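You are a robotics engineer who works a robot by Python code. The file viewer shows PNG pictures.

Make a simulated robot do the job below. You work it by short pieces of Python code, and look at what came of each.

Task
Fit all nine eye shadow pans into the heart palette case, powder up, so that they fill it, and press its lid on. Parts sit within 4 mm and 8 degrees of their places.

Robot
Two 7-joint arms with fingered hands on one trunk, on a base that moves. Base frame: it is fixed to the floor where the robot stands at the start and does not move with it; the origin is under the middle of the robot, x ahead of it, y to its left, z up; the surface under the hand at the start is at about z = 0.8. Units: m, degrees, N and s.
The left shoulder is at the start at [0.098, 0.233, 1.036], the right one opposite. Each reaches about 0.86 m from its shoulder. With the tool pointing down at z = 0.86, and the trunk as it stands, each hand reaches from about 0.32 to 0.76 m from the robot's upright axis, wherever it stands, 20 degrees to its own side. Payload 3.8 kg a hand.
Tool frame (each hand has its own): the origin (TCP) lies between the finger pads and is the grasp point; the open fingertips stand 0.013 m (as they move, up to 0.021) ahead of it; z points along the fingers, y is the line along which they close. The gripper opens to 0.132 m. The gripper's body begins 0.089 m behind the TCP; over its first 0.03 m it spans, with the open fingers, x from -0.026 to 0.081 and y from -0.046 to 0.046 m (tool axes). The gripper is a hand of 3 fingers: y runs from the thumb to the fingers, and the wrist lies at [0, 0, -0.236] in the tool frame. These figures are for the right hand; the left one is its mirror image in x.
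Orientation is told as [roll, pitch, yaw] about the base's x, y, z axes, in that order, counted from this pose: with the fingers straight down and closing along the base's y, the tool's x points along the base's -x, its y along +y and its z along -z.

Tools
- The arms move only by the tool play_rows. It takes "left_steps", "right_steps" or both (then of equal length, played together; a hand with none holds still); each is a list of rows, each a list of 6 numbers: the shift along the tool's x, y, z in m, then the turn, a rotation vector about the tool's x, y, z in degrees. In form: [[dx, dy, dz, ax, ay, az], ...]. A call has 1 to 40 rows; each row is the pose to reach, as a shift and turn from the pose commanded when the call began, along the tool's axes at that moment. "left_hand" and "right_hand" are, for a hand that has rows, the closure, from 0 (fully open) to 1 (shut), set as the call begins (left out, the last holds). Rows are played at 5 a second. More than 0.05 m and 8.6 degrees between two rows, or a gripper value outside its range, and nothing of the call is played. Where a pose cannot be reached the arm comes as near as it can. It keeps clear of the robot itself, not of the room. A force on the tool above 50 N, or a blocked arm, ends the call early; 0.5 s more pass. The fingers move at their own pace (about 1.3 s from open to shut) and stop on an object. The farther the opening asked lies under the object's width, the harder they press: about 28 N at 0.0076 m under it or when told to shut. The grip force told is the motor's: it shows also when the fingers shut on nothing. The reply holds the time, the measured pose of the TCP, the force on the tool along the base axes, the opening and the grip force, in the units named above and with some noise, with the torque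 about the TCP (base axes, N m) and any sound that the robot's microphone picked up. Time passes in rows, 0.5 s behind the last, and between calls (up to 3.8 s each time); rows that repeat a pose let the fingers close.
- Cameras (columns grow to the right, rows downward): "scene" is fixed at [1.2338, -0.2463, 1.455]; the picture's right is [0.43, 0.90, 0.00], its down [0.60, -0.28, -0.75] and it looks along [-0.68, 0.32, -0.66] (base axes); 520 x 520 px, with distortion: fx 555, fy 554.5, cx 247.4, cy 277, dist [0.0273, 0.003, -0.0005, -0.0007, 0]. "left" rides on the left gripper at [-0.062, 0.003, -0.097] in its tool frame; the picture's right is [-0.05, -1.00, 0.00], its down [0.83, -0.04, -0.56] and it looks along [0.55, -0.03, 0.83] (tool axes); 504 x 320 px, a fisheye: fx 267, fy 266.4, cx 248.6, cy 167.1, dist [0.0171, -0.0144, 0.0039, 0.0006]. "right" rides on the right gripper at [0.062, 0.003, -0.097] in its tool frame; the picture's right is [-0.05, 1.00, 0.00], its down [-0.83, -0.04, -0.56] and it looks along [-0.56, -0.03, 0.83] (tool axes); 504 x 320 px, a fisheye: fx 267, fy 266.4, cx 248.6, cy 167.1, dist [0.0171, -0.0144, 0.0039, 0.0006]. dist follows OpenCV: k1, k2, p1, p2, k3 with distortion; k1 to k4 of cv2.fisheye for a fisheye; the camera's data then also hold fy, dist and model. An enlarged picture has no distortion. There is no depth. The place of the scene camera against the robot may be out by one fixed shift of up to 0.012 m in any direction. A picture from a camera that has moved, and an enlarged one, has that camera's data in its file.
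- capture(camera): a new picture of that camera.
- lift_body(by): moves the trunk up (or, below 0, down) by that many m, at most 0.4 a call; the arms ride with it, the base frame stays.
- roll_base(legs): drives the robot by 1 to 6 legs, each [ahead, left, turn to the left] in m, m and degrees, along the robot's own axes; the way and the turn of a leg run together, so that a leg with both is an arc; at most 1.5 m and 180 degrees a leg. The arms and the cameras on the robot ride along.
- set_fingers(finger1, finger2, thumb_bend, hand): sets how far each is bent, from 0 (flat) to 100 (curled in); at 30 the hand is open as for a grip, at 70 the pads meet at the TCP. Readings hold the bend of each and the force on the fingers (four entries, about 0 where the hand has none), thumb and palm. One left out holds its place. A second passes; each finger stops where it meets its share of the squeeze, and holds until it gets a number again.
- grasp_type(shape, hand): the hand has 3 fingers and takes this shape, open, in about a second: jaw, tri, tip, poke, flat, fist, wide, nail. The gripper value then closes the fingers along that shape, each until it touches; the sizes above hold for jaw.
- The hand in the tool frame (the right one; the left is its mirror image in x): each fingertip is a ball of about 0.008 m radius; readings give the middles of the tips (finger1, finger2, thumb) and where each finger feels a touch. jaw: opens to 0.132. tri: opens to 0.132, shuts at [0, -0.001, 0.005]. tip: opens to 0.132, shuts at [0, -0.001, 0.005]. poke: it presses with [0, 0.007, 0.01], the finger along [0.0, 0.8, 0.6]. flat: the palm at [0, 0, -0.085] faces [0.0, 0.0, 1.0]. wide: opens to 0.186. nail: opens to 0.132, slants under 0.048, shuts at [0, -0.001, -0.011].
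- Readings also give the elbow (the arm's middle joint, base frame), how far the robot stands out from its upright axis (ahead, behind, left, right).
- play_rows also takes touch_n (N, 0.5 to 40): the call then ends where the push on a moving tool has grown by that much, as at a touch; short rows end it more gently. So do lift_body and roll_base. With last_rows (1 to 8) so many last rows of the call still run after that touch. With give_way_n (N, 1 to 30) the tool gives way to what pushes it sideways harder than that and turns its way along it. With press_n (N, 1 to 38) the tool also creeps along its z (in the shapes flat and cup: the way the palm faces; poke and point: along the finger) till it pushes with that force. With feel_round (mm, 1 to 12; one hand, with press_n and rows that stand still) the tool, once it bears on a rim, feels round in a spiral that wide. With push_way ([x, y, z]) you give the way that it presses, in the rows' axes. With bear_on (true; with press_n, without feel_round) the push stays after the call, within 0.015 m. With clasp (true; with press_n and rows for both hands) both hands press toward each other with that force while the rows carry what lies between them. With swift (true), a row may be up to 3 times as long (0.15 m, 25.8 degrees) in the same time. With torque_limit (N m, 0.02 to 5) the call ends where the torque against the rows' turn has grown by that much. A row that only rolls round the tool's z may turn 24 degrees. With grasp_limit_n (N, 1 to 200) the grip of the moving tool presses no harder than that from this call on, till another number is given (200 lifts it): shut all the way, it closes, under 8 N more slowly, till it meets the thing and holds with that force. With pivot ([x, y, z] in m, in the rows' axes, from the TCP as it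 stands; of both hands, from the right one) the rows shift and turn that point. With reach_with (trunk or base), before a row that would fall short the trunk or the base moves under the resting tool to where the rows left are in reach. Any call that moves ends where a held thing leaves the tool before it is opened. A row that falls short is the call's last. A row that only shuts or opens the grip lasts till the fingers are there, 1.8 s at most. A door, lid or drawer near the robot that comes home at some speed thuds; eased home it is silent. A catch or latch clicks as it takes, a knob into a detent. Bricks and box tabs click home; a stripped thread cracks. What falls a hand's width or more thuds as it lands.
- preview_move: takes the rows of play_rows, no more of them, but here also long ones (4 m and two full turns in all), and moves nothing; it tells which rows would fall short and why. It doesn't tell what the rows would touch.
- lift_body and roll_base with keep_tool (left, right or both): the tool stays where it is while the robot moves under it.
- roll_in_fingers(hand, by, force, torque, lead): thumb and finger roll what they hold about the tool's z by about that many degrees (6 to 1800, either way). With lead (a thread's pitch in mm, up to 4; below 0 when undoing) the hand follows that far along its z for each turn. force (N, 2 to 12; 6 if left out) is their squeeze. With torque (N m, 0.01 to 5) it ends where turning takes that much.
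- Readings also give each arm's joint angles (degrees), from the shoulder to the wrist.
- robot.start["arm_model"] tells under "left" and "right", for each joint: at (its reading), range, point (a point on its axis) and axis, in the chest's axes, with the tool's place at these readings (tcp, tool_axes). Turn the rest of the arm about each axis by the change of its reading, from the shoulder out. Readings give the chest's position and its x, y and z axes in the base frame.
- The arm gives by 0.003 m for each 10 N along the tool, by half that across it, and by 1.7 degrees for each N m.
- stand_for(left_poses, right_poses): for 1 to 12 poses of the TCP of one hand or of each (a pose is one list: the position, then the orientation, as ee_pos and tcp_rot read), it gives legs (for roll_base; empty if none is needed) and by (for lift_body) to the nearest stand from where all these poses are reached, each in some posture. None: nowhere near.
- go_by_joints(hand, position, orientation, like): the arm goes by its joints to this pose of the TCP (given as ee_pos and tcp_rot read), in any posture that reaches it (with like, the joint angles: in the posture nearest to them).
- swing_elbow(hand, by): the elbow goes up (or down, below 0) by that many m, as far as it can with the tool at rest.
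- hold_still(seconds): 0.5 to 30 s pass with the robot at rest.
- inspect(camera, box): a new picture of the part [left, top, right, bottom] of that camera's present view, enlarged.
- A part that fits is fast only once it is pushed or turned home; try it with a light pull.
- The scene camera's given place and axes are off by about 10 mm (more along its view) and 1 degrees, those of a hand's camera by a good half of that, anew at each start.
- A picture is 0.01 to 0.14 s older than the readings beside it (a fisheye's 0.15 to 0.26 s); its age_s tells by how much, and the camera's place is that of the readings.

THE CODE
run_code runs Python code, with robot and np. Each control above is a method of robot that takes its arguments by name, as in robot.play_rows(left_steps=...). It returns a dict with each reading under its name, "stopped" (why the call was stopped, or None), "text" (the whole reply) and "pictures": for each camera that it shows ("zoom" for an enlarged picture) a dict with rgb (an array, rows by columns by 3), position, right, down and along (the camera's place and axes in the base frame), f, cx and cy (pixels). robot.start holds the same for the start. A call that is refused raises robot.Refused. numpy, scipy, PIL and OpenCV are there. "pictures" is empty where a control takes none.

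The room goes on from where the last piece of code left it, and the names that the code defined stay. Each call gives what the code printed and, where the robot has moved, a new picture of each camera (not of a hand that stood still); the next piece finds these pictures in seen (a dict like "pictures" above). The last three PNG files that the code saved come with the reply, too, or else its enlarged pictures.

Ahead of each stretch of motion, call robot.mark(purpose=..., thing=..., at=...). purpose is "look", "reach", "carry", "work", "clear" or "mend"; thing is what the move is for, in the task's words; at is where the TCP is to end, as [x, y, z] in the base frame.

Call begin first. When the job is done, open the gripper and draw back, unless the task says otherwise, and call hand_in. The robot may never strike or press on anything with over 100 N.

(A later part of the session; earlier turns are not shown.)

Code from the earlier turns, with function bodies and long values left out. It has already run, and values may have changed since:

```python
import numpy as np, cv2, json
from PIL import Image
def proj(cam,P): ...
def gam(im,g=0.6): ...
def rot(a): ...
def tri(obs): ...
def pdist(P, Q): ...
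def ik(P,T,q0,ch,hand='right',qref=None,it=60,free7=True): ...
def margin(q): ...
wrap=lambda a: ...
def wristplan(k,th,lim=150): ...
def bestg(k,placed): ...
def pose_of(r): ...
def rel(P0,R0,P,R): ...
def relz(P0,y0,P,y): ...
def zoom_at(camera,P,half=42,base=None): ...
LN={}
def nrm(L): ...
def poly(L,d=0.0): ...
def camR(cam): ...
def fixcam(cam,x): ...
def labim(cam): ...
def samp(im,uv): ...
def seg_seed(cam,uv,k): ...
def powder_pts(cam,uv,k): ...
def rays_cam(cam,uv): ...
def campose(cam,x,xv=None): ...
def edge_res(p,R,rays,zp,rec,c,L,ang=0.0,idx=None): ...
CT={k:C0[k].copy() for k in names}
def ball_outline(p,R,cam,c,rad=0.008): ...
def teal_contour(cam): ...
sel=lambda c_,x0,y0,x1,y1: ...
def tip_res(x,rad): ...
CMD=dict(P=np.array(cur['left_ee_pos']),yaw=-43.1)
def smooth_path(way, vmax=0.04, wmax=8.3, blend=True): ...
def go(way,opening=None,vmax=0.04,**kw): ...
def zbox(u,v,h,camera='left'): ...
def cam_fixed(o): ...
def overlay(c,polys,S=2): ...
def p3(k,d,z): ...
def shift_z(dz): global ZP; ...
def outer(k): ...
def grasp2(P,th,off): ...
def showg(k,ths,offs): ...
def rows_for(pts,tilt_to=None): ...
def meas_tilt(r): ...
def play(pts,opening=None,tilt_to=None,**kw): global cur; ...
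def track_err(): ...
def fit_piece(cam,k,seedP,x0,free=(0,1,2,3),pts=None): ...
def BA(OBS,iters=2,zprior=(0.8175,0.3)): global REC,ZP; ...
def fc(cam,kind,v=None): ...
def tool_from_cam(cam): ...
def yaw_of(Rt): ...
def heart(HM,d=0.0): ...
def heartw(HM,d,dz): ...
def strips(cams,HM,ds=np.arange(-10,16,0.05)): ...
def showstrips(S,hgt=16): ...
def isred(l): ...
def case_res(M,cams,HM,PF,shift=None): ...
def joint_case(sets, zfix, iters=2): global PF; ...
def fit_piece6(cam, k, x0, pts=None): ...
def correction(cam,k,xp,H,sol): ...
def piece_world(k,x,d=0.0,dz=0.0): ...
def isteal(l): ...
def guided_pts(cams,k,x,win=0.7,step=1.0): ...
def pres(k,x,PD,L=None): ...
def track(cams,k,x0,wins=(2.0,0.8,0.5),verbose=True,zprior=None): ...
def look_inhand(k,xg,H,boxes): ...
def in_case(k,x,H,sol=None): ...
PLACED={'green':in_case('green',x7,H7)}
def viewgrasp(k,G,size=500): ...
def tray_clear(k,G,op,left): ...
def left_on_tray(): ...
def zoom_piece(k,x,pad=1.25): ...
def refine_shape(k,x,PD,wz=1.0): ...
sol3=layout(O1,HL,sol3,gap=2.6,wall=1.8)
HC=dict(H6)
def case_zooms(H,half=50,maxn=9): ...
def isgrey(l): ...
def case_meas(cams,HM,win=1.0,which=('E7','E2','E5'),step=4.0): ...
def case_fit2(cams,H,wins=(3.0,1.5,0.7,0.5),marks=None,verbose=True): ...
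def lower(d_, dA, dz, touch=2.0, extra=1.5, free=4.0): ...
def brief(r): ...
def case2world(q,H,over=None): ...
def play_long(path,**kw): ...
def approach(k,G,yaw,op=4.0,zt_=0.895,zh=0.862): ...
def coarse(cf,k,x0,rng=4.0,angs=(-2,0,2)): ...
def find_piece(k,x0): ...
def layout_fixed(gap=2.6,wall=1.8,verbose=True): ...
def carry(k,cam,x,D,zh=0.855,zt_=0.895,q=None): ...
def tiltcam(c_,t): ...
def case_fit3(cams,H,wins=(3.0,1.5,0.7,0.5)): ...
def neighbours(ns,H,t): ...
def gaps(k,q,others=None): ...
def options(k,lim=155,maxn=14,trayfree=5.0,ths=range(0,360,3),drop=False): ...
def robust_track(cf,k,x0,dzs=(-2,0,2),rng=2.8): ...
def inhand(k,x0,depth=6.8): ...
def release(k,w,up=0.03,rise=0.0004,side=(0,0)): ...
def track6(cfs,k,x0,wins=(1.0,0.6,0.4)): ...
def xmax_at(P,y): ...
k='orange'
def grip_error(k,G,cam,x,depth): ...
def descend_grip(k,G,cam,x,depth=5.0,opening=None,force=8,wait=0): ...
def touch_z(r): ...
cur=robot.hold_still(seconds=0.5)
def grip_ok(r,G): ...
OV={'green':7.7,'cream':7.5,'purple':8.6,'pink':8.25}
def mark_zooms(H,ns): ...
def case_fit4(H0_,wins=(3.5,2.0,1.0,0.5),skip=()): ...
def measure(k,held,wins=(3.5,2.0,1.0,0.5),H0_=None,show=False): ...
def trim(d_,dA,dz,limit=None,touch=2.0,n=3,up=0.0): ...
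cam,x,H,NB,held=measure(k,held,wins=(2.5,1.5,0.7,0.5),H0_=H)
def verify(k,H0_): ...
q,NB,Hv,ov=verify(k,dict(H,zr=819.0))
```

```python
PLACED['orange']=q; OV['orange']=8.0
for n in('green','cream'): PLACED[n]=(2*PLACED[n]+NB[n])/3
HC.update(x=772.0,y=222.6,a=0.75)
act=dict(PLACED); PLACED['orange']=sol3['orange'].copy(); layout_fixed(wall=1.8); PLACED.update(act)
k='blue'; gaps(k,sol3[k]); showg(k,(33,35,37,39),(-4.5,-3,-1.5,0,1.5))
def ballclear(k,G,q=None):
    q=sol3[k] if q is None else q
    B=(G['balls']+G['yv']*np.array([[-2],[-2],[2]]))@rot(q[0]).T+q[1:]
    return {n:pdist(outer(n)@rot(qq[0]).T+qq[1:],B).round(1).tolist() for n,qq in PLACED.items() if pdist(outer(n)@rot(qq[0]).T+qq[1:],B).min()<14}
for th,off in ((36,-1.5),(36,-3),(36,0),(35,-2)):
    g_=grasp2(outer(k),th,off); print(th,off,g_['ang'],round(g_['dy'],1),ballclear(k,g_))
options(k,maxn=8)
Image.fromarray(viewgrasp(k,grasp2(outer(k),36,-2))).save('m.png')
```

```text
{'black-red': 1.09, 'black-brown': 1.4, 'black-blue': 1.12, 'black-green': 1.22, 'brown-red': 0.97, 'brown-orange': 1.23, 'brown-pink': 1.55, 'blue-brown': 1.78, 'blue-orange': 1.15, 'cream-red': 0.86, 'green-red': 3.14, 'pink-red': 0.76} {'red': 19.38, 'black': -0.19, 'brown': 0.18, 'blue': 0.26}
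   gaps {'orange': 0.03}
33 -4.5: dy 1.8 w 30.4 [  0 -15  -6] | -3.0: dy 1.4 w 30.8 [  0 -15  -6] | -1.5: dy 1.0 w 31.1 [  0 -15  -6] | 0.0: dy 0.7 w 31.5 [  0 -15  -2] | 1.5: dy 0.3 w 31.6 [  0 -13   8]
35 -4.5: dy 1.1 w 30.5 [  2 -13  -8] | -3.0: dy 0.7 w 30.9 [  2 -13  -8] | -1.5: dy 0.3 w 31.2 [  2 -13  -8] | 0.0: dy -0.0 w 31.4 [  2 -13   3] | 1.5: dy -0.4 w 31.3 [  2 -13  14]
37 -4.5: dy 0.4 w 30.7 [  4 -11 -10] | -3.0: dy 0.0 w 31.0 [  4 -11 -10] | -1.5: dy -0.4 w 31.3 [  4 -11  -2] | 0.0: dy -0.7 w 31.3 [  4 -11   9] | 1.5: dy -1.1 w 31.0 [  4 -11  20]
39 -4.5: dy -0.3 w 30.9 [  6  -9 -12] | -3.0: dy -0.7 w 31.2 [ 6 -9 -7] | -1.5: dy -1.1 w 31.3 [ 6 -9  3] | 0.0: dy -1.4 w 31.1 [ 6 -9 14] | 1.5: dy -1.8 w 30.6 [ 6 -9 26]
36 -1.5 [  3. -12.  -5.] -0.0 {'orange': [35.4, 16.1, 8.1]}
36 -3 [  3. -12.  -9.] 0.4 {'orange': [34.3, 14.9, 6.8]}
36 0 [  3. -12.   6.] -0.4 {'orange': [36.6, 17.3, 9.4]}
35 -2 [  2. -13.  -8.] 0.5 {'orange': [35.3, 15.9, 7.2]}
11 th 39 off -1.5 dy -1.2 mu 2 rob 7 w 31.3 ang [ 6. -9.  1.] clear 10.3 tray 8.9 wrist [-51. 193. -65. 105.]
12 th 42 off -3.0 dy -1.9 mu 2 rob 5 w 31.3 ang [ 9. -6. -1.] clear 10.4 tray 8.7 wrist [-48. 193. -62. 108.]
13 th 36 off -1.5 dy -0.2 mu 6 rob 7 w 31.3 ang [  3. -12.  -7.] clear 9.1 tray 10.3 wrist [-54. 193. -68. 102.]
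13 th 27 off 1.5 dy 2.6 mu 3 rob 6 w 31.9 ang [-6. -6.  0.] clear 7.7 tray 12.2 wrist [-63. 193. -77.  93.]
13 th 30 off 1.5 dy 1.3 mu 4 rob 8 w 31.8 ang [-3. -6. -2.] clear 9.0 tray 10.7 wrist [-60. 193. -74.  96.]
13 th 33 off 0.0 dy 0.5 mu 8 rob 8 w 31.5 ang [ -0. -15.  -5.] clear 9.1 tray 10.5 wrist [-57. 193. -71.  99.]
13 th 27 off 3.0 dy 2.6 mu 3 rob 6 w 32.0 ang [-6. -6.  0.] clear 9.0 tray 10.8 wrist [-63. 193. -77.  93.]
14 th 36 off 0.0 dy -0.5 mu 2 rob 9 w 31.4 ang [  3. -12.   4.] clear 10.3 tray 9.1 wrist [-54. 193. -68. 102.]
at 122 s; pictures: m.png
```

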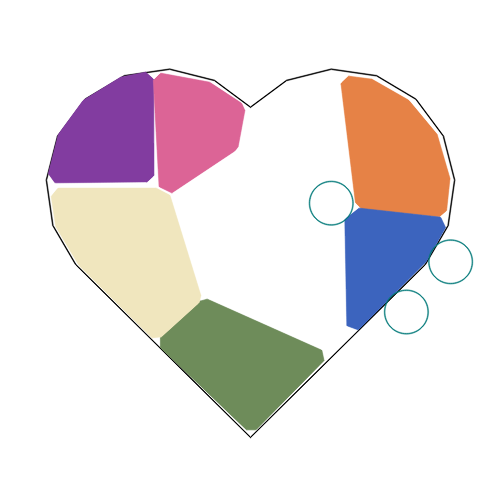

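```python
G=grasp2(outer(k),36,-0.8); print(G['ang'],G['dy'],G['w'])
approach(k,G,G['th']-90,op=3.0,zt_=0.90,zh=0.866)
cam,cf,x,PD=find_piece(k,np.r_[CT[k]*1000,817.0,0]); Ln=refine_shape(k,x,PD)
print(tool_from_cam(cam)[0],CMD)
Image.fromarray(overlay(cf,[(piece_world(k,x,1.0),(0,255,255))],2)).save('m.png')
```

```text
[  3. -12.   0.] -0.1895595761701223 31.340425130397406
clearance: rim 9.2 lid 19.3 {}
34 rows
t 128.7 pos [0.7249, -0.2353, 0.8659] rot [-0.3, 0.3, -53.9] F [0.3, 0.5, 0.7] open 0.0364 grip 0.1 ff [0.1, 0.0, 0.0, 0.1, 0.0, 0.1] q [118.6, 49.8, -70.1, 57.2, -88.4, 97.7, -66.6] stop: None
blue flat [ 727.72 -233.91  818.06    0.01] 0.015 | tilt fit [ 727.75 -233.95  818.18    0.01   -0.23   -0.06] 0.013 n 121
shape change [-0.02  0.03  0.03  0.01  0.05 -0.02  0.02] med 0.008
[ 0.7253281  -0.23456583  0.86776273] {'P': array([ 0.72235734, -0.23653305,  0.866     ]), 'yaw': -54.0, 'tilt': array([0., 0.])}
at 129 s; pictures: scene, left, m.png
```

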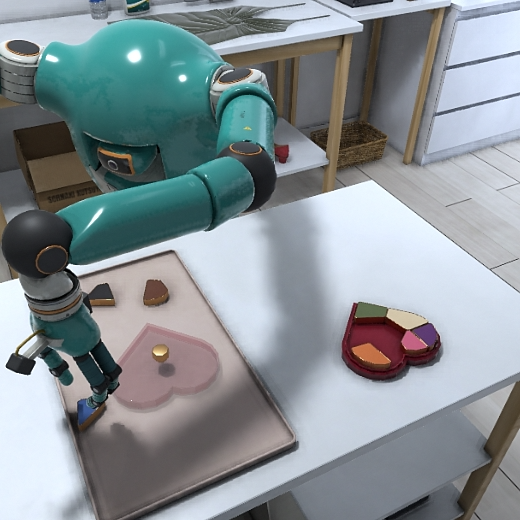

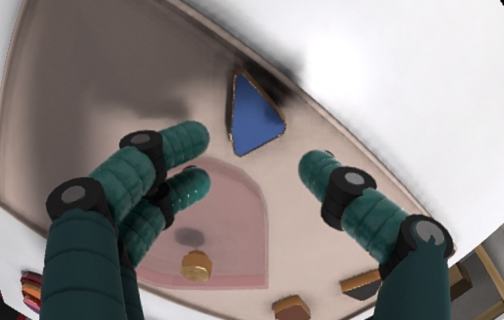

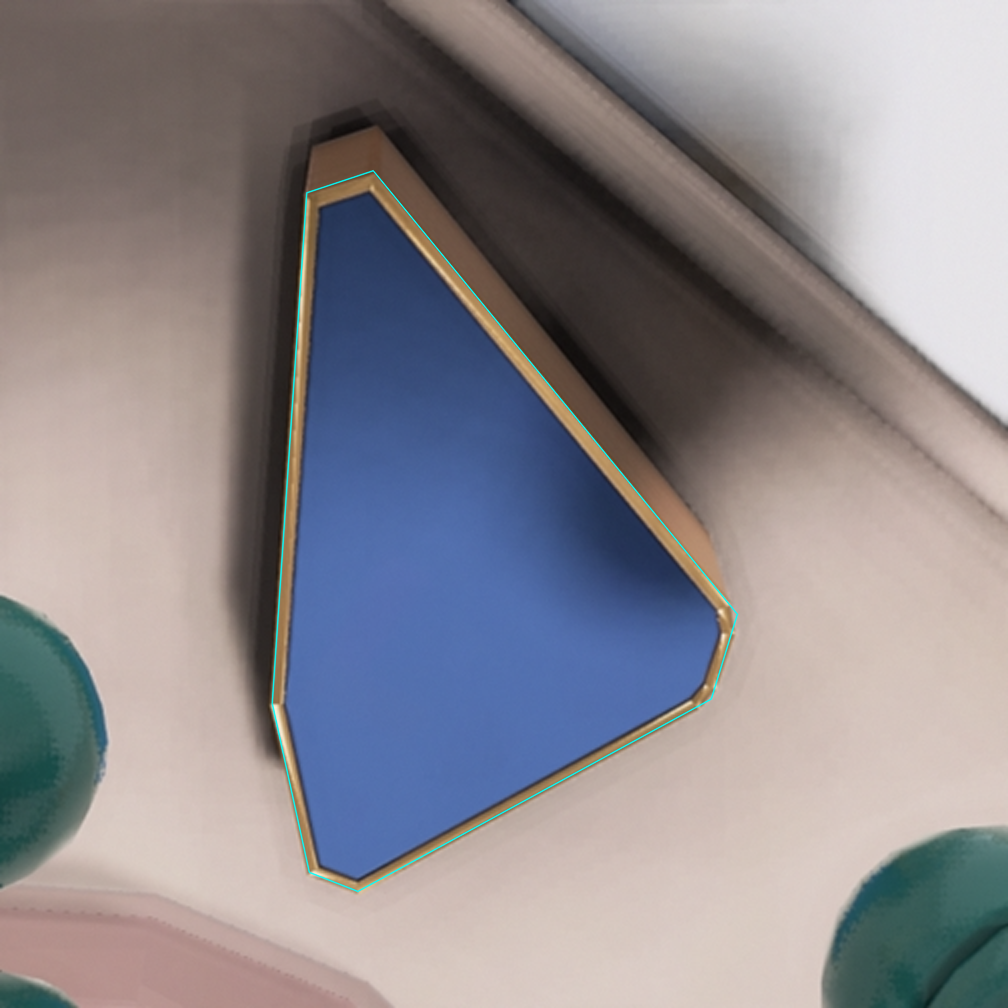

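```python
LN[k]=Ln
def descend_grip(k,G,cam,x,depth=5.0,opening=None,force=8,wait=0):
    d,dA=grip_error(k,G,cam,x,depth); print('descend',(d*1000).round(1),'turn %.2f'%dA)
    p=CMD['P']+d; yw=CMD['yaw']+dA
    path=[np.r_[CMD['P'],CMD['yaw']]]*wait+smooth_path([(CMD['P'],CMD['yaw']),(p+[0,0,min(0.018,-d[2]*0.6)],yw),(p,yw)],vmax=0.014)
    r=play(path+[path[-1]]*2,opening=opening)
    if r['stopped'] or abs(r['left_ft_force'][2])>2.2 or max(r['left_finger forces'])>0.8: print('CONTACT BEFORE CLOSING'); return None
    cam2,cf2,x2,PD2=inhand(k,x,depth); d,dA=grip_error(k,G,cam2,x2,depth); print('left to go',(d*1000).round(1),'turn %.2f'%dA)
    if np.abs(d).max()>0.005: print('BAD FIT?'); return None
    tg=np.r_[CMD['P']+d,CMD['yaw']+dA]
    if abs(d[2])>0.0015 or np.linalg.norm(d[:2])>0.0022: play([tg])
    r=play([tg]*4,opening=0.0,grasp_limit_n=force)
    print([l for l in r['text'].split('\n') if 'touch' in l]); return r,x2
res_=descend_grip(k,G,cam,x,depth=5.3)
cam,cf,x,PD=inhand(k,res_[1],5.3)
Image.fromarray(overlay(cf,[(piece_world(k,x,1.0),(0,255,255))],1)).save('g.png')
if grip_ok(cur,G):
    qh=sol3[k]+[0,-1.5,1.0]
    held=carry(k,cam,x,192,zh=0.852,zt_=0.90,q=qh)
    assert not cur['stopped']
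    cam,x,H,NB,held=measure(k,held,show=True); correction(cam,k,x,H,sol3); print(CMD,held[0])
```

```text
descend [ -2.9  -2.2 -44.4] turn 0.11
t 130.4 pos [0.7218, -0.2398, 0.8224] rot [-0.3, 0.3, -53.9] F [1.1, -0.1, 0.5] open 0.0363 grip 0.0 ff [0.0, 0.0, 0.0, 0.0, 0.1, 0.1] q [114.7, 49.1, -70.8, 58.8, -89.7, 93.5, -65.4] stop: None
blue flat [ 727.47 -234.21  816.75   -0.05] | tilt fit [ 727.47 -234.15  816.54    0.03   -0.04    0.69] inliers 117 of 123
pan top below TCP 6.1
left to go [ 0.9  1.5 -0.8] turn 0.09
t 131.6 pos [0.7217, -0.2363, 0.8203] rot [-0.3, 0.3, -53.9] F [0.3, 0.6, 0.5] open 0.0277 grip 7.6 ff [3.6, 4.5, 0.0, 0.0, 8.0, 0.1] q [114.4, 49.5, -70.7, 59.3, -89.7, 93.4, -65.4] stop: None
['left_touch: [[-0.0111, 0.0153, 0.0045], [0.0097, 0.0161, 0.0056], [0.0005, -0.0162, 0.0042]]']
blue flat [ 727.71 -234.29  817.05    0.71] | tilt fit [ 727.79 -234.34  817.      0.91   -0.62    0.96] inliers 101 of 107
pan top below TCP 4.4
31 rows
t 137.9 pos [0.7805, 0.1778, 0.8534] rot [0.1, -0.4, 138.6] F [-0.8, -0.1, -0.2] open 0.0275 grip 7.7 ff [3.8, 4.5, 0.0, 0.0, 8.2, 0.1] q [102.6, 116.6, -78.1, 100.0, -73.2, 82.6, 99.6] stop: None
case [772.96 222.45   0.77 817.56  -0.11  -0.11] sd [0.27 0.2  0.07 0.16 0.07 0.11] n 43 segs [0, 8, 9, 15, 16, 17] {'green': (46, [0.06, -0.3, -0.11]), 'purple': (18, [0.11, 0.53, -0.38]), 'cream': (80, [0.04, -0.17, -0.04]), 'pink': (37, [-0.01, -1.07, -0.26])}
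moved in the hand [-0.11  0.    0.18  0.06]
blue flat [ 775.15  174.09  849.83 -166.73] 0.019 | tilt fit [ 775.08  174.18  850.09 -166.79    0.05    0.49] 0.016 n 106
blue in case [-167.5     1.53  -48.39] error: turn 0.20 [-2.63  2.56] top over rim 32.28 wall gap 0.05
   gaps {'orange': 2.96}
shift [ 2.68 -2.54] turn -0.20 pan top over rim 32.3
{'P': array([0.77961537, 0.17644948, 0.852     ]), 'yaw': 138.53062580462608, 'tilt': array([0., 0.])} [0.77945591 0.17801234 0.85376951]
at 138 s; pictures: scene, left, g.png, m.png
```

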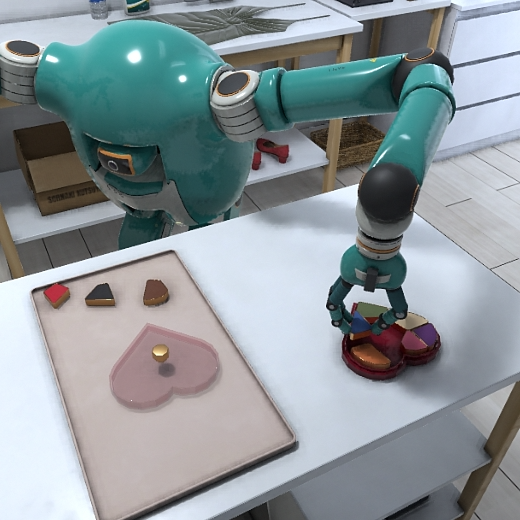

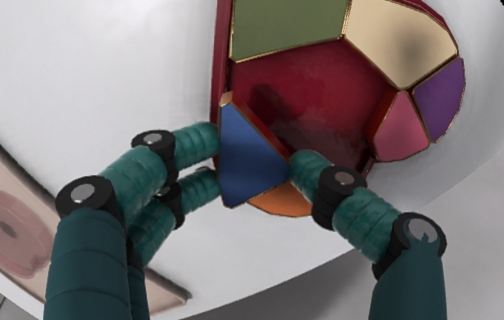

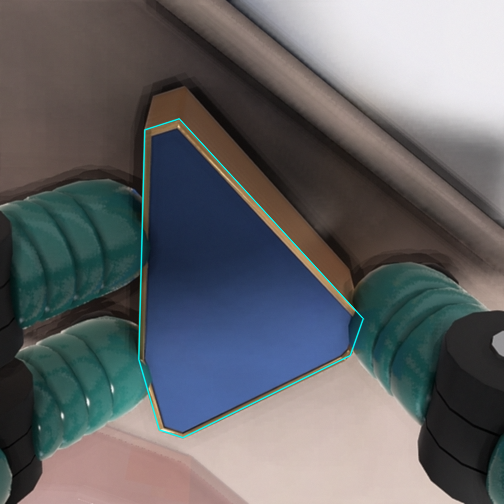

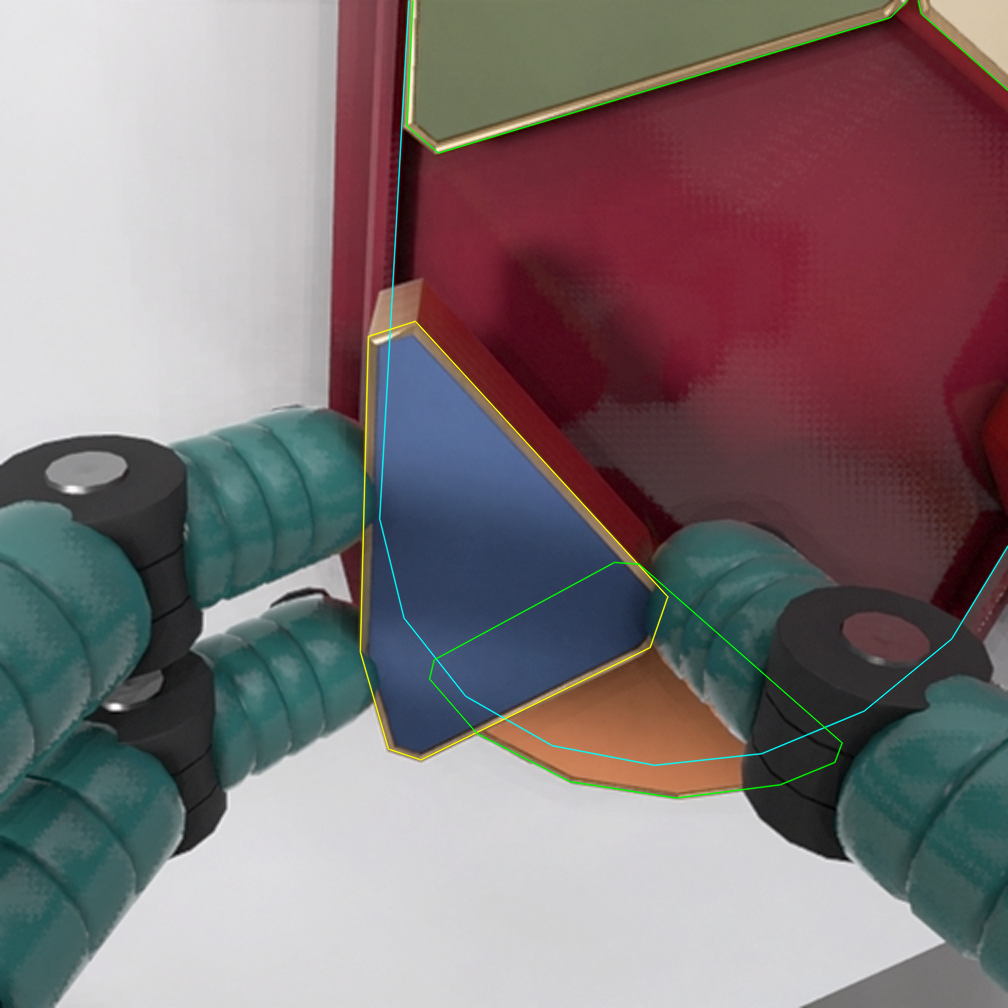

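```python
lower(np.array([0.0014,-0.0002]),-0.2,32.3-12.5,extra=0.0)
cam,x,H,NB,held=measure(k,held,wins=(2.5,1.5,0.7,0.5),H0_=H); correction(cam,k,x,H,sol3)
```

```text
t 140.9 pos [0.7805, 0.1765, 0.8334] rot [0.1, -0.4, 138.6] F [-0.2, 0.5, -1.1] open 0.0275 grip 7.7 ff [3.7, 4.5, 0.1, 0.1, 8.2, 0.1] q [100.7, 116.0, -79.5, 100.3, -73.6, 79.2, 99.6] stop: None
went down 20.0 of 19.8 ['left_touch: [[-0.0115, 0.0153, 0.005], [0.0093, 0.016, 0.0049], [0.0, -0.016, 0.0044]]']
case [772.55 221.97   0.73 816.75  -0.06  -0.35] sd [0.19 0.17 0.08 0.14 0.08 0.08] n 33 segs [0, 2, 9, 15, 16, 17] {'green': (45, [0.11, -0.37, -0.13]), 'purple': (18, [0.29, 0.71, -0.36]), 'cream': (80, [0.13, -0.27, -0.05]), 'pink': (47, [0.06, -1.08, -0.17]), 'orange': (18, [-0.86, 0.39, -0.18])}
moved in the hand [ 0.06 -0.04 -0.12  0.  ]
blue flat [ 775.35  172.98  829.55 -166.83] 0.022 | tilt fit [ 775.31  173.02  829.66 -166.85    0.09    0.14] 0.02 n 106
blue in case [-167.56    2.17  -49.02] error: turn 0.15 [-1.99  1.93] top over rim 12.81 wall gap 0.09
   gaps {'orange': 2.8}
shift [ 2.03 -1.91] turn -0.15 pan top over rim 12.8
at 141 s; pictures: scene, left, m.png
```

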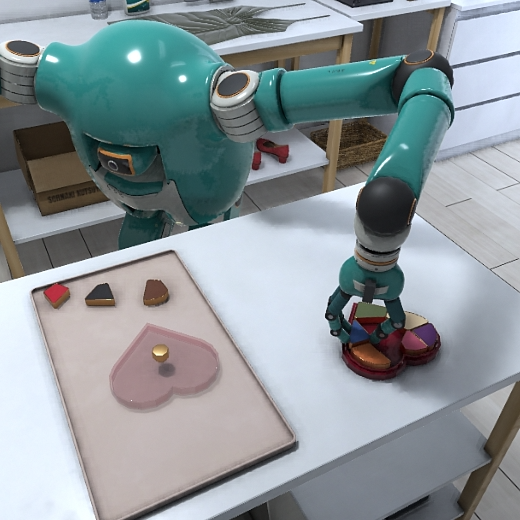

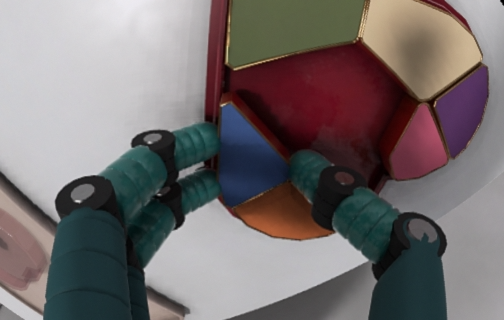

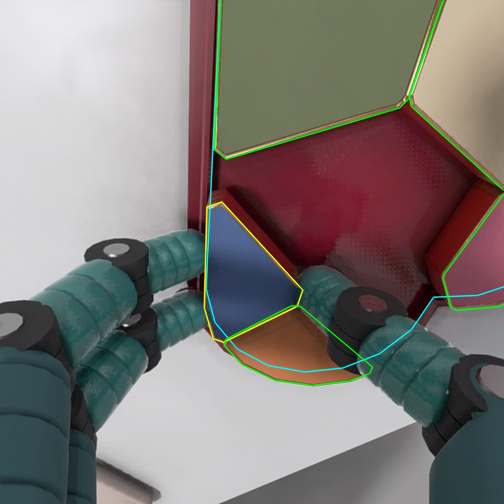

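```python
def slide(d_,dA,dz,limit=None,touch=2.5,n=2):
    p=CMD['P'].copy(); y0=CMD['yaw']; tilt=CMD['tilt'].copy(); Pm=np.array(cur['left_ee_pos'])
    m=max(2,int(np.ceil(np.linalg.norm(d_)/0.001))); z1=min(dz,1.6)
    path=[np.r_[p[:2]+d_*i/m,p[2]-z1*i/m/1000,y0+dA*i/m] for i in range(1,m+1)]; z=z1
    while z<dz-1e-6:
        z=min(dz,z+0.8); path.append(np.r_[p[:2]+d_,p[2]-z/1000,y0+dA])
    path+=[path[-1]]*n
    kw={} if limit is None else dict(grasp_limit_n=limit,opening=0.0)
    r=play(path,touch_n=touch,**kw)
    if r['stopped']:
        went=Pm[2]-r['left_ee_pos'][2]; CMD['P']=np.r_[p[:2]+d_,p[2]-went]; CMD['yaw']=y0+dA; CMD['tilt']=tilt
    print([l for l in r['text'].split('\n') if 'left_touch' in l or 'left_mean' in l]); return r
slide(np.array([0.0028,-0.0021]),-0.15,3.6,limit=5)
cam,x,H,NB,held=measure(k,held,wins=(2.5,1.5,0.7,0.5),H0_=H); correction(cam,k,x,H,sol3)
```

```text
t 142.9 pos [0.7828, 0.1761, 0.8302] rot [0.2, -0.4, 138.6] F [-0.3, -1.0, 1.4] open 0.0268 grip 5.0 ff [3.6, 4.2, 0.0, 0.0, 5.7, 0.1] q [100.4, 115.3, -79.6, 99.6, -73.6, 78.9, 99.4] stop: None
['left_mean force: [-1.07, -0.9, 1.07]', 'left_touch: [[-0.0112, 0.0167, 0.0068], [0.0097, 0.0171, 0.0072], [-0.0001, -0.0157, 0.0039]]']
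case [772.62 223.12   0.64 818.02  -0.07  -0.27] sd [0.26 0.2  0.08 0.15 0.1  0.12] n 33 segs [0, 2, 9, 15, 16, 17] {'green': (42, [0.1, -0.3, -0.15]), 'purple': (18, [0.23, 0.71, -0.45]), 'cream': (80, [0.14, -0.21, -0.07]), 'pink': (39, [0.09, -1.08, -0.26])}
moved in the hand [-0.23 -0.23 -0.54  0.11]
blue flat [ 778.62  172.24  827.72 -166.77] 0.02 | tilt fit [ 778.5   172.37  828.   -166.77    0.77   -0.06] 0.013 n 108
blue in case [-167.41    5.43  -50.95] error: turn 0.30 [1.26 0.  ] top over rim 9.69 wall gap 0.98
   gaps {'orange': -1.19}
shift [-1.24 -0.04] turn -0.30 pan top over rim 9.7
at 143 s; pictures: scene, m.png
```

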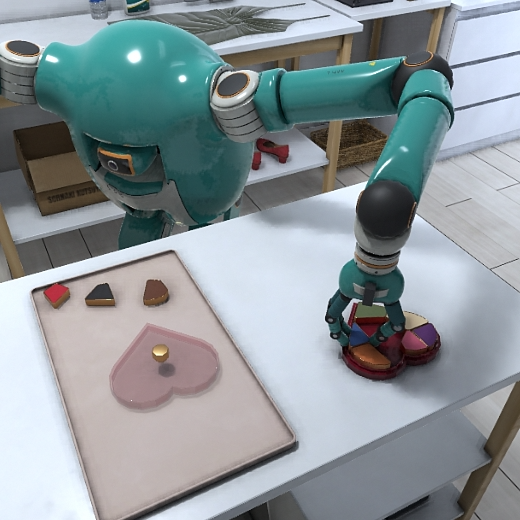

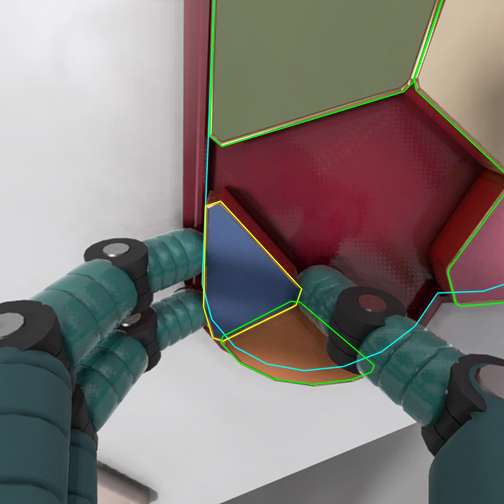

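```python
release(k,0.036,up=0.035,rise=0.0006,side=(-0.0009,-0.0009))
PLACED['orange']=PLACED['orange']+[0,1.0,-0.3]
q,NB,Hv,ov=verify(k,dict(H,zr=819.5))
```

```text
t 145.0 pos [0.7847, 0.174, 0.8658] rot [0.1, -0.4, 138.2] F [-0.6, 0.2, -0.7] open 0.0353 grip 0.0 ff [0.0, 0.0, 0.0, 0.0, 0.0, 0.1] q [102.2, 115.8, -75.3, 98.1, -72.8, 85.2, 98.8] stop: None
case [771.5  223.     0.64 821.26  -0.07  -0.22] sd [0.26 0.16 0.05 0.14 0.05 0.09] n 52 segs [0, 1, 2, 3, 7, 8, 9, 10, 14, 15, 16, 17] {'green': (40, [0.1, -0.29, -0.24]), 'purple': (18, [0.25, 0.59, -0.39]), 'cream': (80, [0.12, -0.23, -0.14]), 'pink': (28, [0.08, -1.07, -0.28]), 'orange': (48, [0.09, 0.11, 0.14])}
blue flat [776.84 171.69 829.48 192.64] | tilt fit [776.85 171.68 829.49 192.64  -0.17   0.14] inliers 122 of 123
blue in case [-167.99    4.77  -51.37] error: turn -0.29 [ 0.61 -0.41] top over rim 8.22 wall gap 0.36
   gaps {'orange': 0.39}
   corner heights [8.2 8.1 8.1 8.2 8.3 8.3 8.3]
at 145 s; pictures: scene, left, m.png
```

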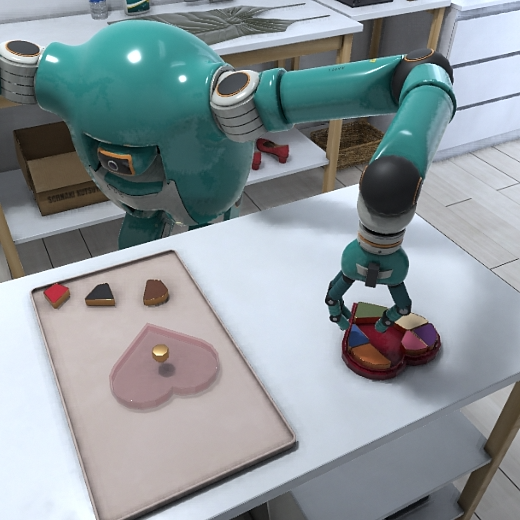

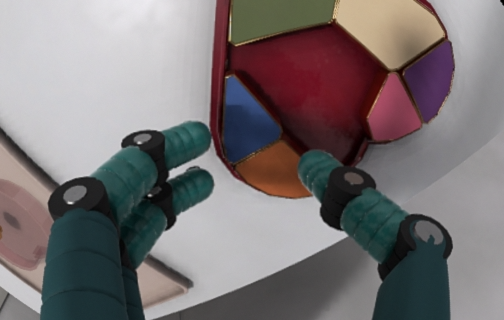

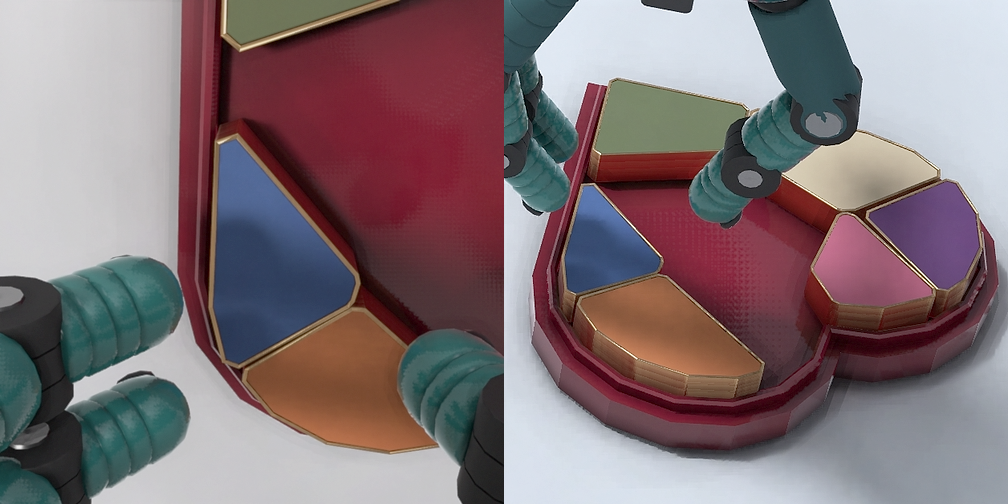

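```python
PLACED['blue']=q; OV['blue']=8.2; PLACED['orange']=NB['orange']; PLACED['pink']=(PLACED['pink']+2*NB['pink'])/3
for n in('green','cream','purple'): PLACED[n]=(PLACED[n]+NB[n])/2
act=dict(PLACED); PLACED['orange']=PLACED['orange']+[0,0,-0.9]; layout_fixed(wall=1.8); PLACED.update(act)
k='brown'; gaps(k,sol3[k]); options(k,maxn=12,lim=160,ths=range(0,360,2))
```

```text
{'black-red': 0.96, 'black-brown': 1.5, 'black-blue': 1.04, 'black-green': 1.26, 'brown-red': 1.04, 'brown-orange': 1.11, 'brown-pink': 1.08, 'blue-brown': 1.51, 'cream-red': 0.81, 'green-red': 2.77, 'pink-red': 0.62} {'red': 19.9, 'black': -0.6, 'brown': 0.14}
   gaps {'pink': 1.08, 'orange': 0.22, 'blue': 1.51}
24 th 334 off 7.5 dy 2.4 mu 5 rob 10 w 50.7 ang [ 26. -23.  -4.] clear 8.0 tray 57.7 wrist [-116.   29.  -88. -134.]
26 th 332 off 7.5 dy 2.3 mu 7 rob 12 w 50.5 ang [ 33. -17.  -2.] clear 7.8 tray 58.3 wrist [-118.   29.  -90. -136.]
31 th 134 off -7.5 dy -2.1 mu 9 rob 16 w 50.9 ang [ 35. -16.  -4.] clear 7.9 tray 43.9 wrist [44. 29. 72. 26.]
40 th 132 off -7.5 dy -2.3 mu 13 rob 22 w 50.6 ang [ 33. -18. -11.] clear 7.9 tray 43.7 wrist [42. 29. 70. 24.]
at 145 s; pictures: none, as the robot has not moved
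```

```python
showg(k,(130,134,138,142,146),(-8,-6.5,-5,-3.5))
showg(k,(324,328,332,336,340,344),(3,4.5,6,7.5,9))
cs=[(334,7.5),(328,5),(134,-7),(140,-5),(342,8),(146,-4.5)]
for th,off in cs:
    g_=grasp2(outer(k),th,off); print(th,off,g_['ang'],round(g_['dy'],1),ballclear(k,g_))
ims=[viewgrasp(k,grasp2(outer(k),th,off)) for th,off in cs]
Image.fromarray(np.vstack([np.hstack(ims[:3]),np.hstack(ims[3:])])).save('m.png')
```

```text
130 -8.0: dy -1.5 w 50.1 [ 31 -20 -20] | -6.5: dy -2.9 w 50.3 [ 31 -20  -9] | -5.0: dy -4.4 w 50.2 [ 31 -20   2] | -3.5: dy -5.9 w 49.8 [ 31 -20  12]
134 -8.0: dy -1.1 w 51.1 [ 35 -16  -6] | -6.5: dy -2.6 w 50.8 [ 35 -16   5] | -5.0: dy -4.1 w 50.2 [ 35 -16   9] | -3.5: dy -5.6 w 49.7 [ 35 -16   9]
138 -8.0: dy -0.7 w 51.6 [ 39 -12   5] | -6.5: dy -2.2 w 51.0 [ 39 -12   5] | -5.0: dy -3.8 w 50.4 [ 39 -12  11] | -3.5: dy -5.3 w 49.5 [ 39 -12  22]
142 -8.0: dy -0.0 w 52.3 [40 -8  3] | -6.5: dy -1.6 w 51.5 [43 -8 14] | -5.0: dy -3.3 w 50.4 [43 -8 24] | -3.5: dy -4.9 w 49.1 [43 -8 24]
146 -8.0: dy 0.1 w 52.5 [ 24 -16  17] | -6.5: dy -1.0 w 51.7 [36 -5 20] | -5.0: dy -2.5 w 50.5 [47 -4 20] | -3.5: dy -4.3 w 49.2 [47 -4 20]
324 3.0: dy 6.4 w 50.6 [ 22 -34   3] | 4.5: dy 4.8 w 50.4 [ 34 -22   6] | 6.0: dy 3.0 w 50.0 [ 39 -22   6] | 7.5: dy 1.2 w 49.5 [ 41 -22   6] | 9.0: dy -1.1 w 48.8 [ 57 -22   6]
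328 3.0: dy 6.9 w 50.0 [  9 -38   2] | 4.5: dy 5.3 w 50.4 [ 20 -34   2] | 6.0: dy 3.8 w 50.4 [ 32 -22   2] | 7.5: dy 2.1 w 50.0 [ 43 -18   2] | 9.0: dy 0.2 w 49.5 [ 43 -18   2]
332 3.0: dy 6.8 w 49.6 [  9 -34  -2] | 4.5: dy 5.6 w 50.0 [  9 -34  -2] | 6.0: dy 4.2 w 50.4 [ 18 -34  -2] | 7.5: dy 2.8 w 50.6 [ 29 -22  -2] | 9.0: dy 1.2 w 50.3 [ 43 -14  -2]
336 3.0: dy 6.6 w 49.4 [  2 -30  -6] | 4.5: dy 5.5 w 49.9 [ 13 -30  -6] | 6.0: dy 4.3 w 50.3 [ 13 -30  -6] | 7.5: dy 3.0 w 50.7 [ 16 -30  -6] | 9.0: dy 1.6 w 51.0 [ 28 -22  -6]
340 3.0: dy 5.7 w 49.3 [ -6 -26 -10] | 4.5: dy 5.0 w 50.0 [  1 -26 -10] | 6.0: dy 4.1 w 50.5 [ 12 -26 -10] | 7.5: dy 3.0 w 50.9 [ 17 -26 -10] | 9.0: dy 1.8 w 51.3 [ 17 -26 -10]
344 3.0: dy 4.6 w 49.4 [ -2 -22 -14] | 4.5: dy 4.1 w 50.1 [ -2 -22 -14] | 6.0: dy 3.5 w 50.8 [  1 -22 -14] | 7.5: dy 2.7 w 51.4 [ 11 -22 -12] | 9.0: dy 1.6 w 51.7 [ 21 -22  -1]
334 7.5 [ 22. -28.  -4.] 2.9 {'orange': [6.9, 24.6, 16.7], 'blue': [55.7, 59.3, 8.0]}
328 5 [ 23. -30.   2.] 4.8 {'orange': [6.4, 24.3, 21.3]}
134 -7 [ 35. -16.   2.] -2.1 {'orange': [34.1, 16.2, 7.7], 'blue': [30.5, 7.2, 56.1]}
140 -5 [ 41. -10.  18.] -3.5 {'orange': [33.6, 15.3, 11.7], 'blue': [29.7, 6.0, 57.6]}
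342 8 [ 19. -24. -12.] 2.5 {'orange': [9.5, 27.1, 12.9], 'blue': [56.9, 58.9, 2.5]}
146 -4.5 [47. -4. 20.] -3.1 {'orange': [32.0, 13.3, 13.7], 'blue': [27.5, 3.2, 57.5]}
at 145 s; pictures: m.png
```

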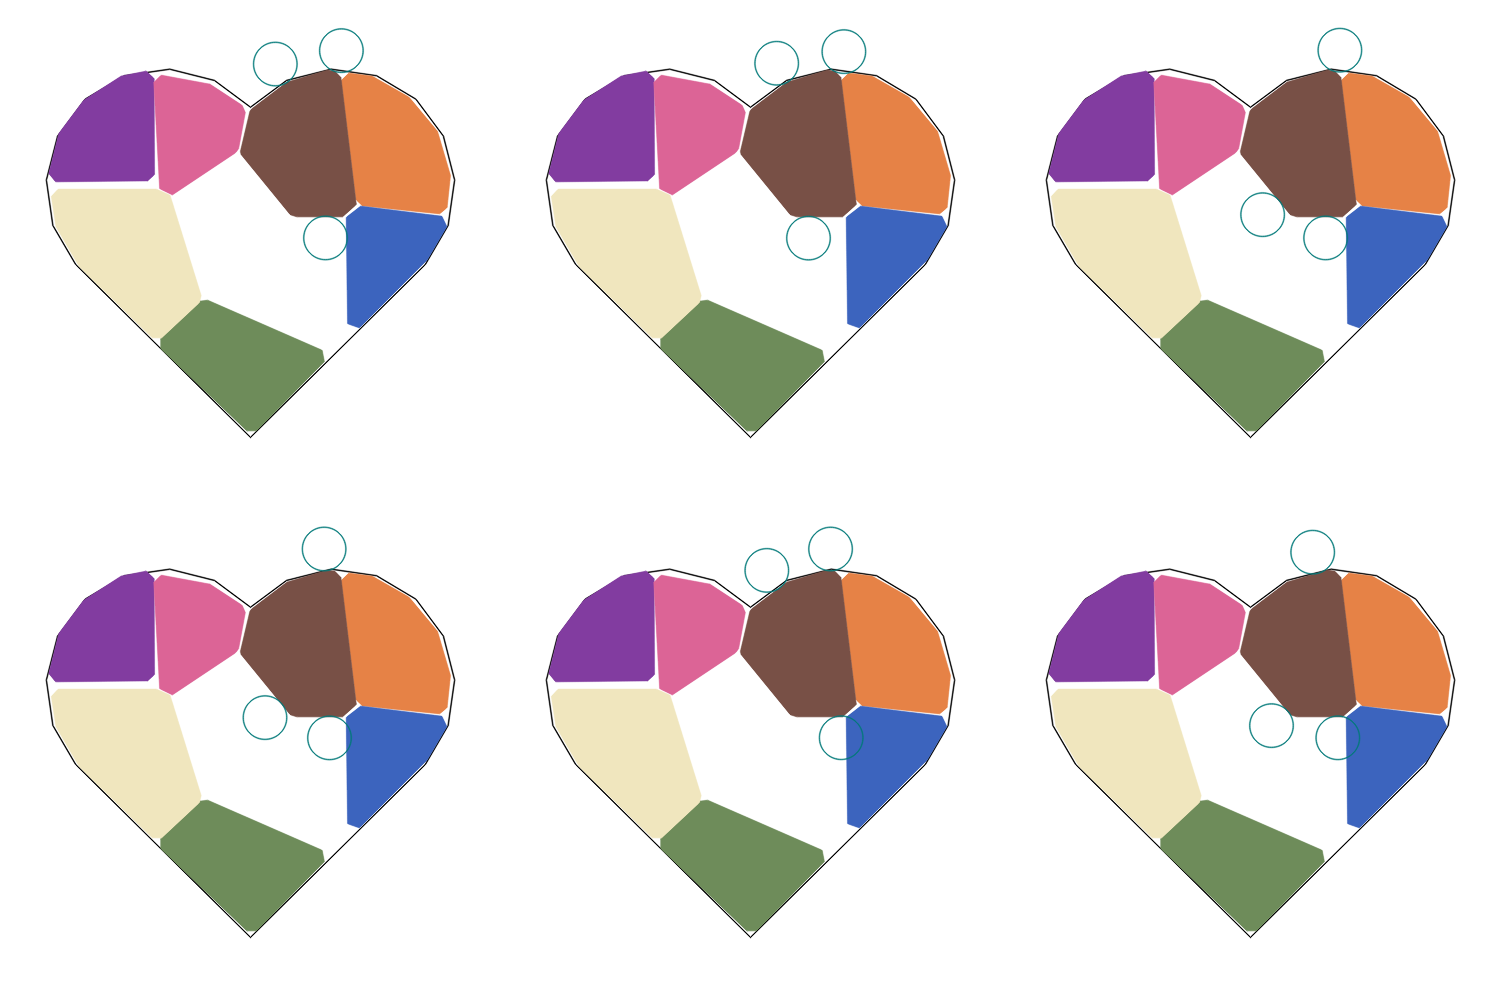

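```python
G=grasp2(outer(k),134,-7.4); print(G['ang'],G['dy'],G['w'],ballclear(k,G))
approach(k,G,G['th']-90,op=4.5,zt_=0.895,zh=0.862)
cam,cf,x,PD=find_piece(k,np.r_[CT[k]*1000,817.0,0]); Ln=refine_shape(k,x,PD)
print(tool_from_cam(cam)[0],CMD)
Image.fromarray(overlay(dict(cf,rgb=gam(cf['rgb'],0.8)),[(piece_world(k,x,1.0),(0,255,255))],2)).save('m.png')
```

```text
[ 35. -16.  -1.] -1.7465317691370288 50.9799812137654 {'orange': [33.8, 15.9, 7.4], 'blue': [30.2, 6.8, 56.0]}
clearance: rim 42.5 lid 41.3 {'black': 47.5}
17 rows
t 148.5 pos [0.53, -0.0826, 0.8631] rot [0.1, 0.3, 44.0] F [-0.3, 0.4, 0.1] open 0.0594 grip 0.0 ff [0.1, 0.0, 0.0, 0.0, 0.0, 0.1] q [115.7, 75.6, -68.0, 126.4, -77.1, 91.4, 75.4] stop: None
brown flat [532.91 -73.02 818.27  -1.  ] 0.034 | tilt fit [532.92 -73.01 818.3   -0.92  -0.1   -0.19] 0.033 n 145
shape change [ 0.02  0.07  0.07  0.06 -0.01  0.04 -0.03 -0.18  0.12  0.    0.02  0.  ] med 0.016
[ 0.52963624 -0.08209099  0.86461923] {'P': array([ 0.52854726, -0.08293691,  0.862     ]), 'yaw': 44.0, 'tilt': array([0., 0.])}
at 149 s; pictures: scene, left, m.png
```

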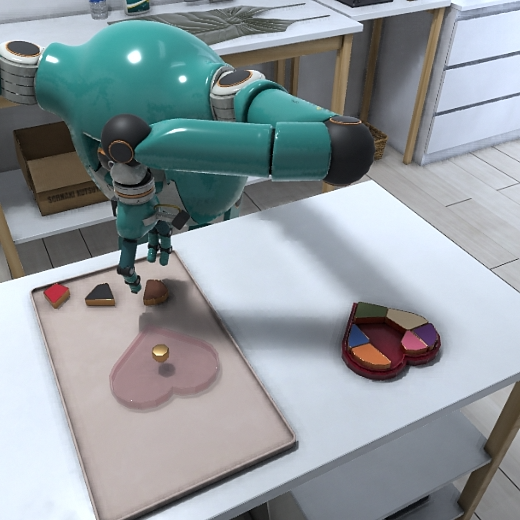

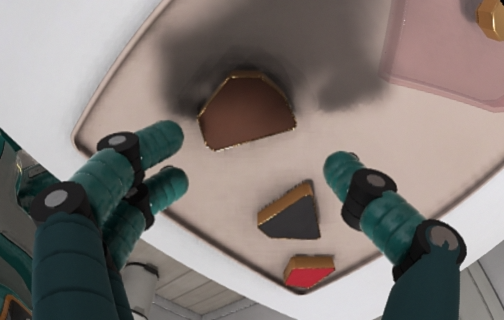

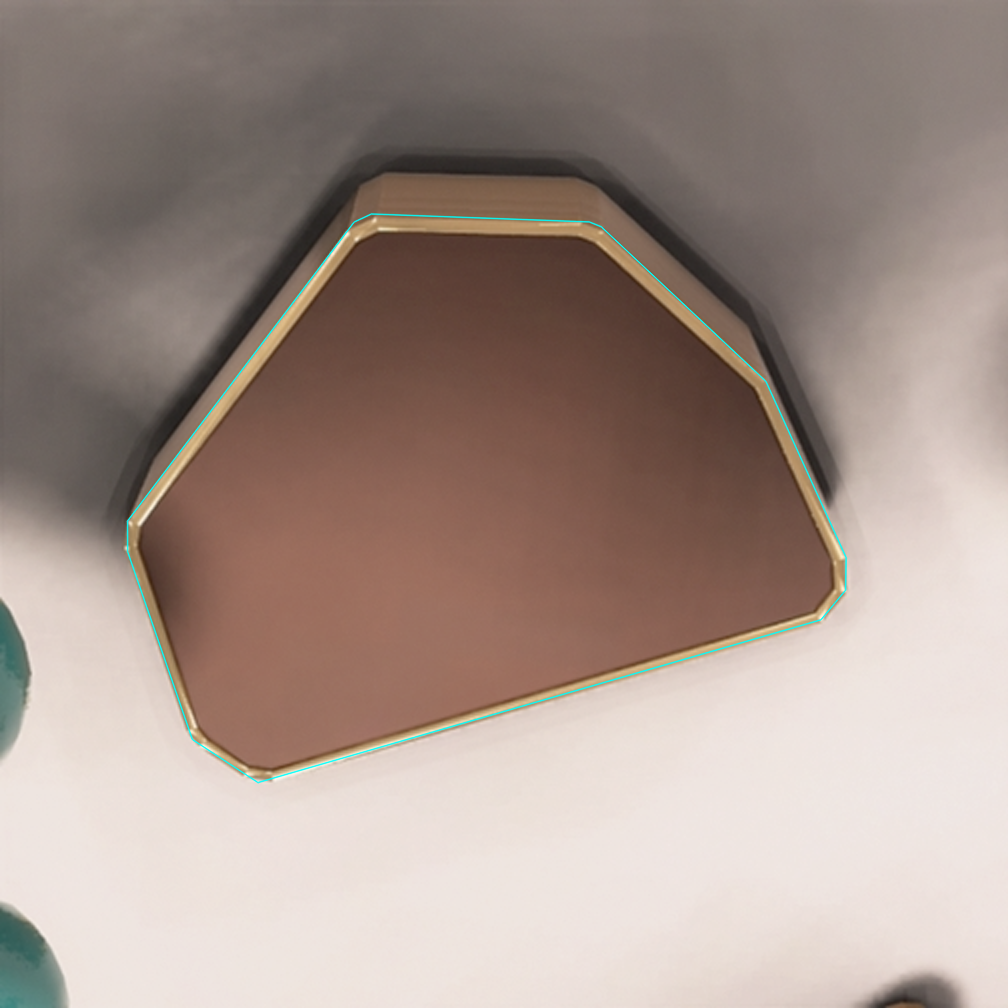

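```python
LN[k]=Ln; x,_,_=track([cf],k,x,wins=(0.6,0.4))
res_=descend_grip(k,G,cam,x,depth=5.3)
cam,cf,x,PD=inhand(k,res_[1],5.3)
Image.fromarray(overlay(cf,[(piece_world(k,x,1.0),(0,255,255))],1)).save('g.png')
if grip_ok(cur,G):
    qh=sol3[k]+[0,-2.5,1.0]
    held=carry(k,cam,x,30,zh=0.853,zt_=0.895,q=qh)
    assert not cur['stopped']
    cam,x,H,NB,held=measure(k,held,show=True); correction(cam,k,x,H,sol3); print(CMD,held[0]); gaps(k,qh)
```

```text
brown flat [532.91 -73.03 818.25  -0.98] 0.014 | tilt fit [532.91 -73.03 818.23  -0.97  -0.06  -0.01] 0.015 n 144
descend [ -0.4   2.1 -41.1] turn -0.97
t 150.2 pos [0.5294, -0.0807, 0.8214] rot [0.2, 0.1, 43.2] F [0.2, 0.0, 0.5] open 0.0594 grip 0.0 ff [0.0, 0.1, 0.0, 0.0, 0.0, 0.1] q [111.1, 75.1, -70.9, 127.9, -83.0, 87.4, 74.9] stop: None
brown flat [533.01 -73.24 818.25  -1.13] | tilt fit [533.05 -73.18 818.4   -1.03   0.09  -0.26] inliers 139 of 144
pan top below TCP 5.4
left to go [-0.3 -0.4 -0.1] turn -0.12
t 151.5 pos [0.5282, -0.081, 0.8226] rot [0.2, 0.1, 43.2] F [0.0, 0.0, -0.8] open 0.0475 grip 8.2 ff [3.0, 3.1, 0.0, 0.0, 5.5, 0.0] q [111.1, 74.9, -70.9, 127.9, -83.0, 87.4, 75.0] stop: None
['left_touch: [[-0.0083, 0.0243, 0.0047], [0.0097, 0.0256, 0.0056], [-0.0025, -0.0255, 0.0039]]']
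brown flat [532.62 -73.35 818.54   0.67] | tilt fit [532.75 -73.21 818.95   0.88   0.37  -0.56] inliers 122 of 126
pan top below TCP 5.4
20 rows
t 152.5 pos [0.5296, -0.0817, 0.8378] rot [0.2, 0.1, 43.2] F [-0.3, 0.1, 0.5] open 0.0204 grip 0.0 ff [0.1, 0.0, 0.1, 0.1, 0.0, 0.1] q [112.3, 75.3, -69.3, 127.4, -80.9, 89.1, 74.7] stop: stopped in row 3 (left hand): the held thing left the tool; the commanded pose is now the 
Traceback (most recent call last):
  File "code96", line 9, in <module>
    assert not cur['stopped']
           ^^^^^^^^^^^^^^^^^^
AssertionError
at 153 s; pictures: scene, left, g.png
```

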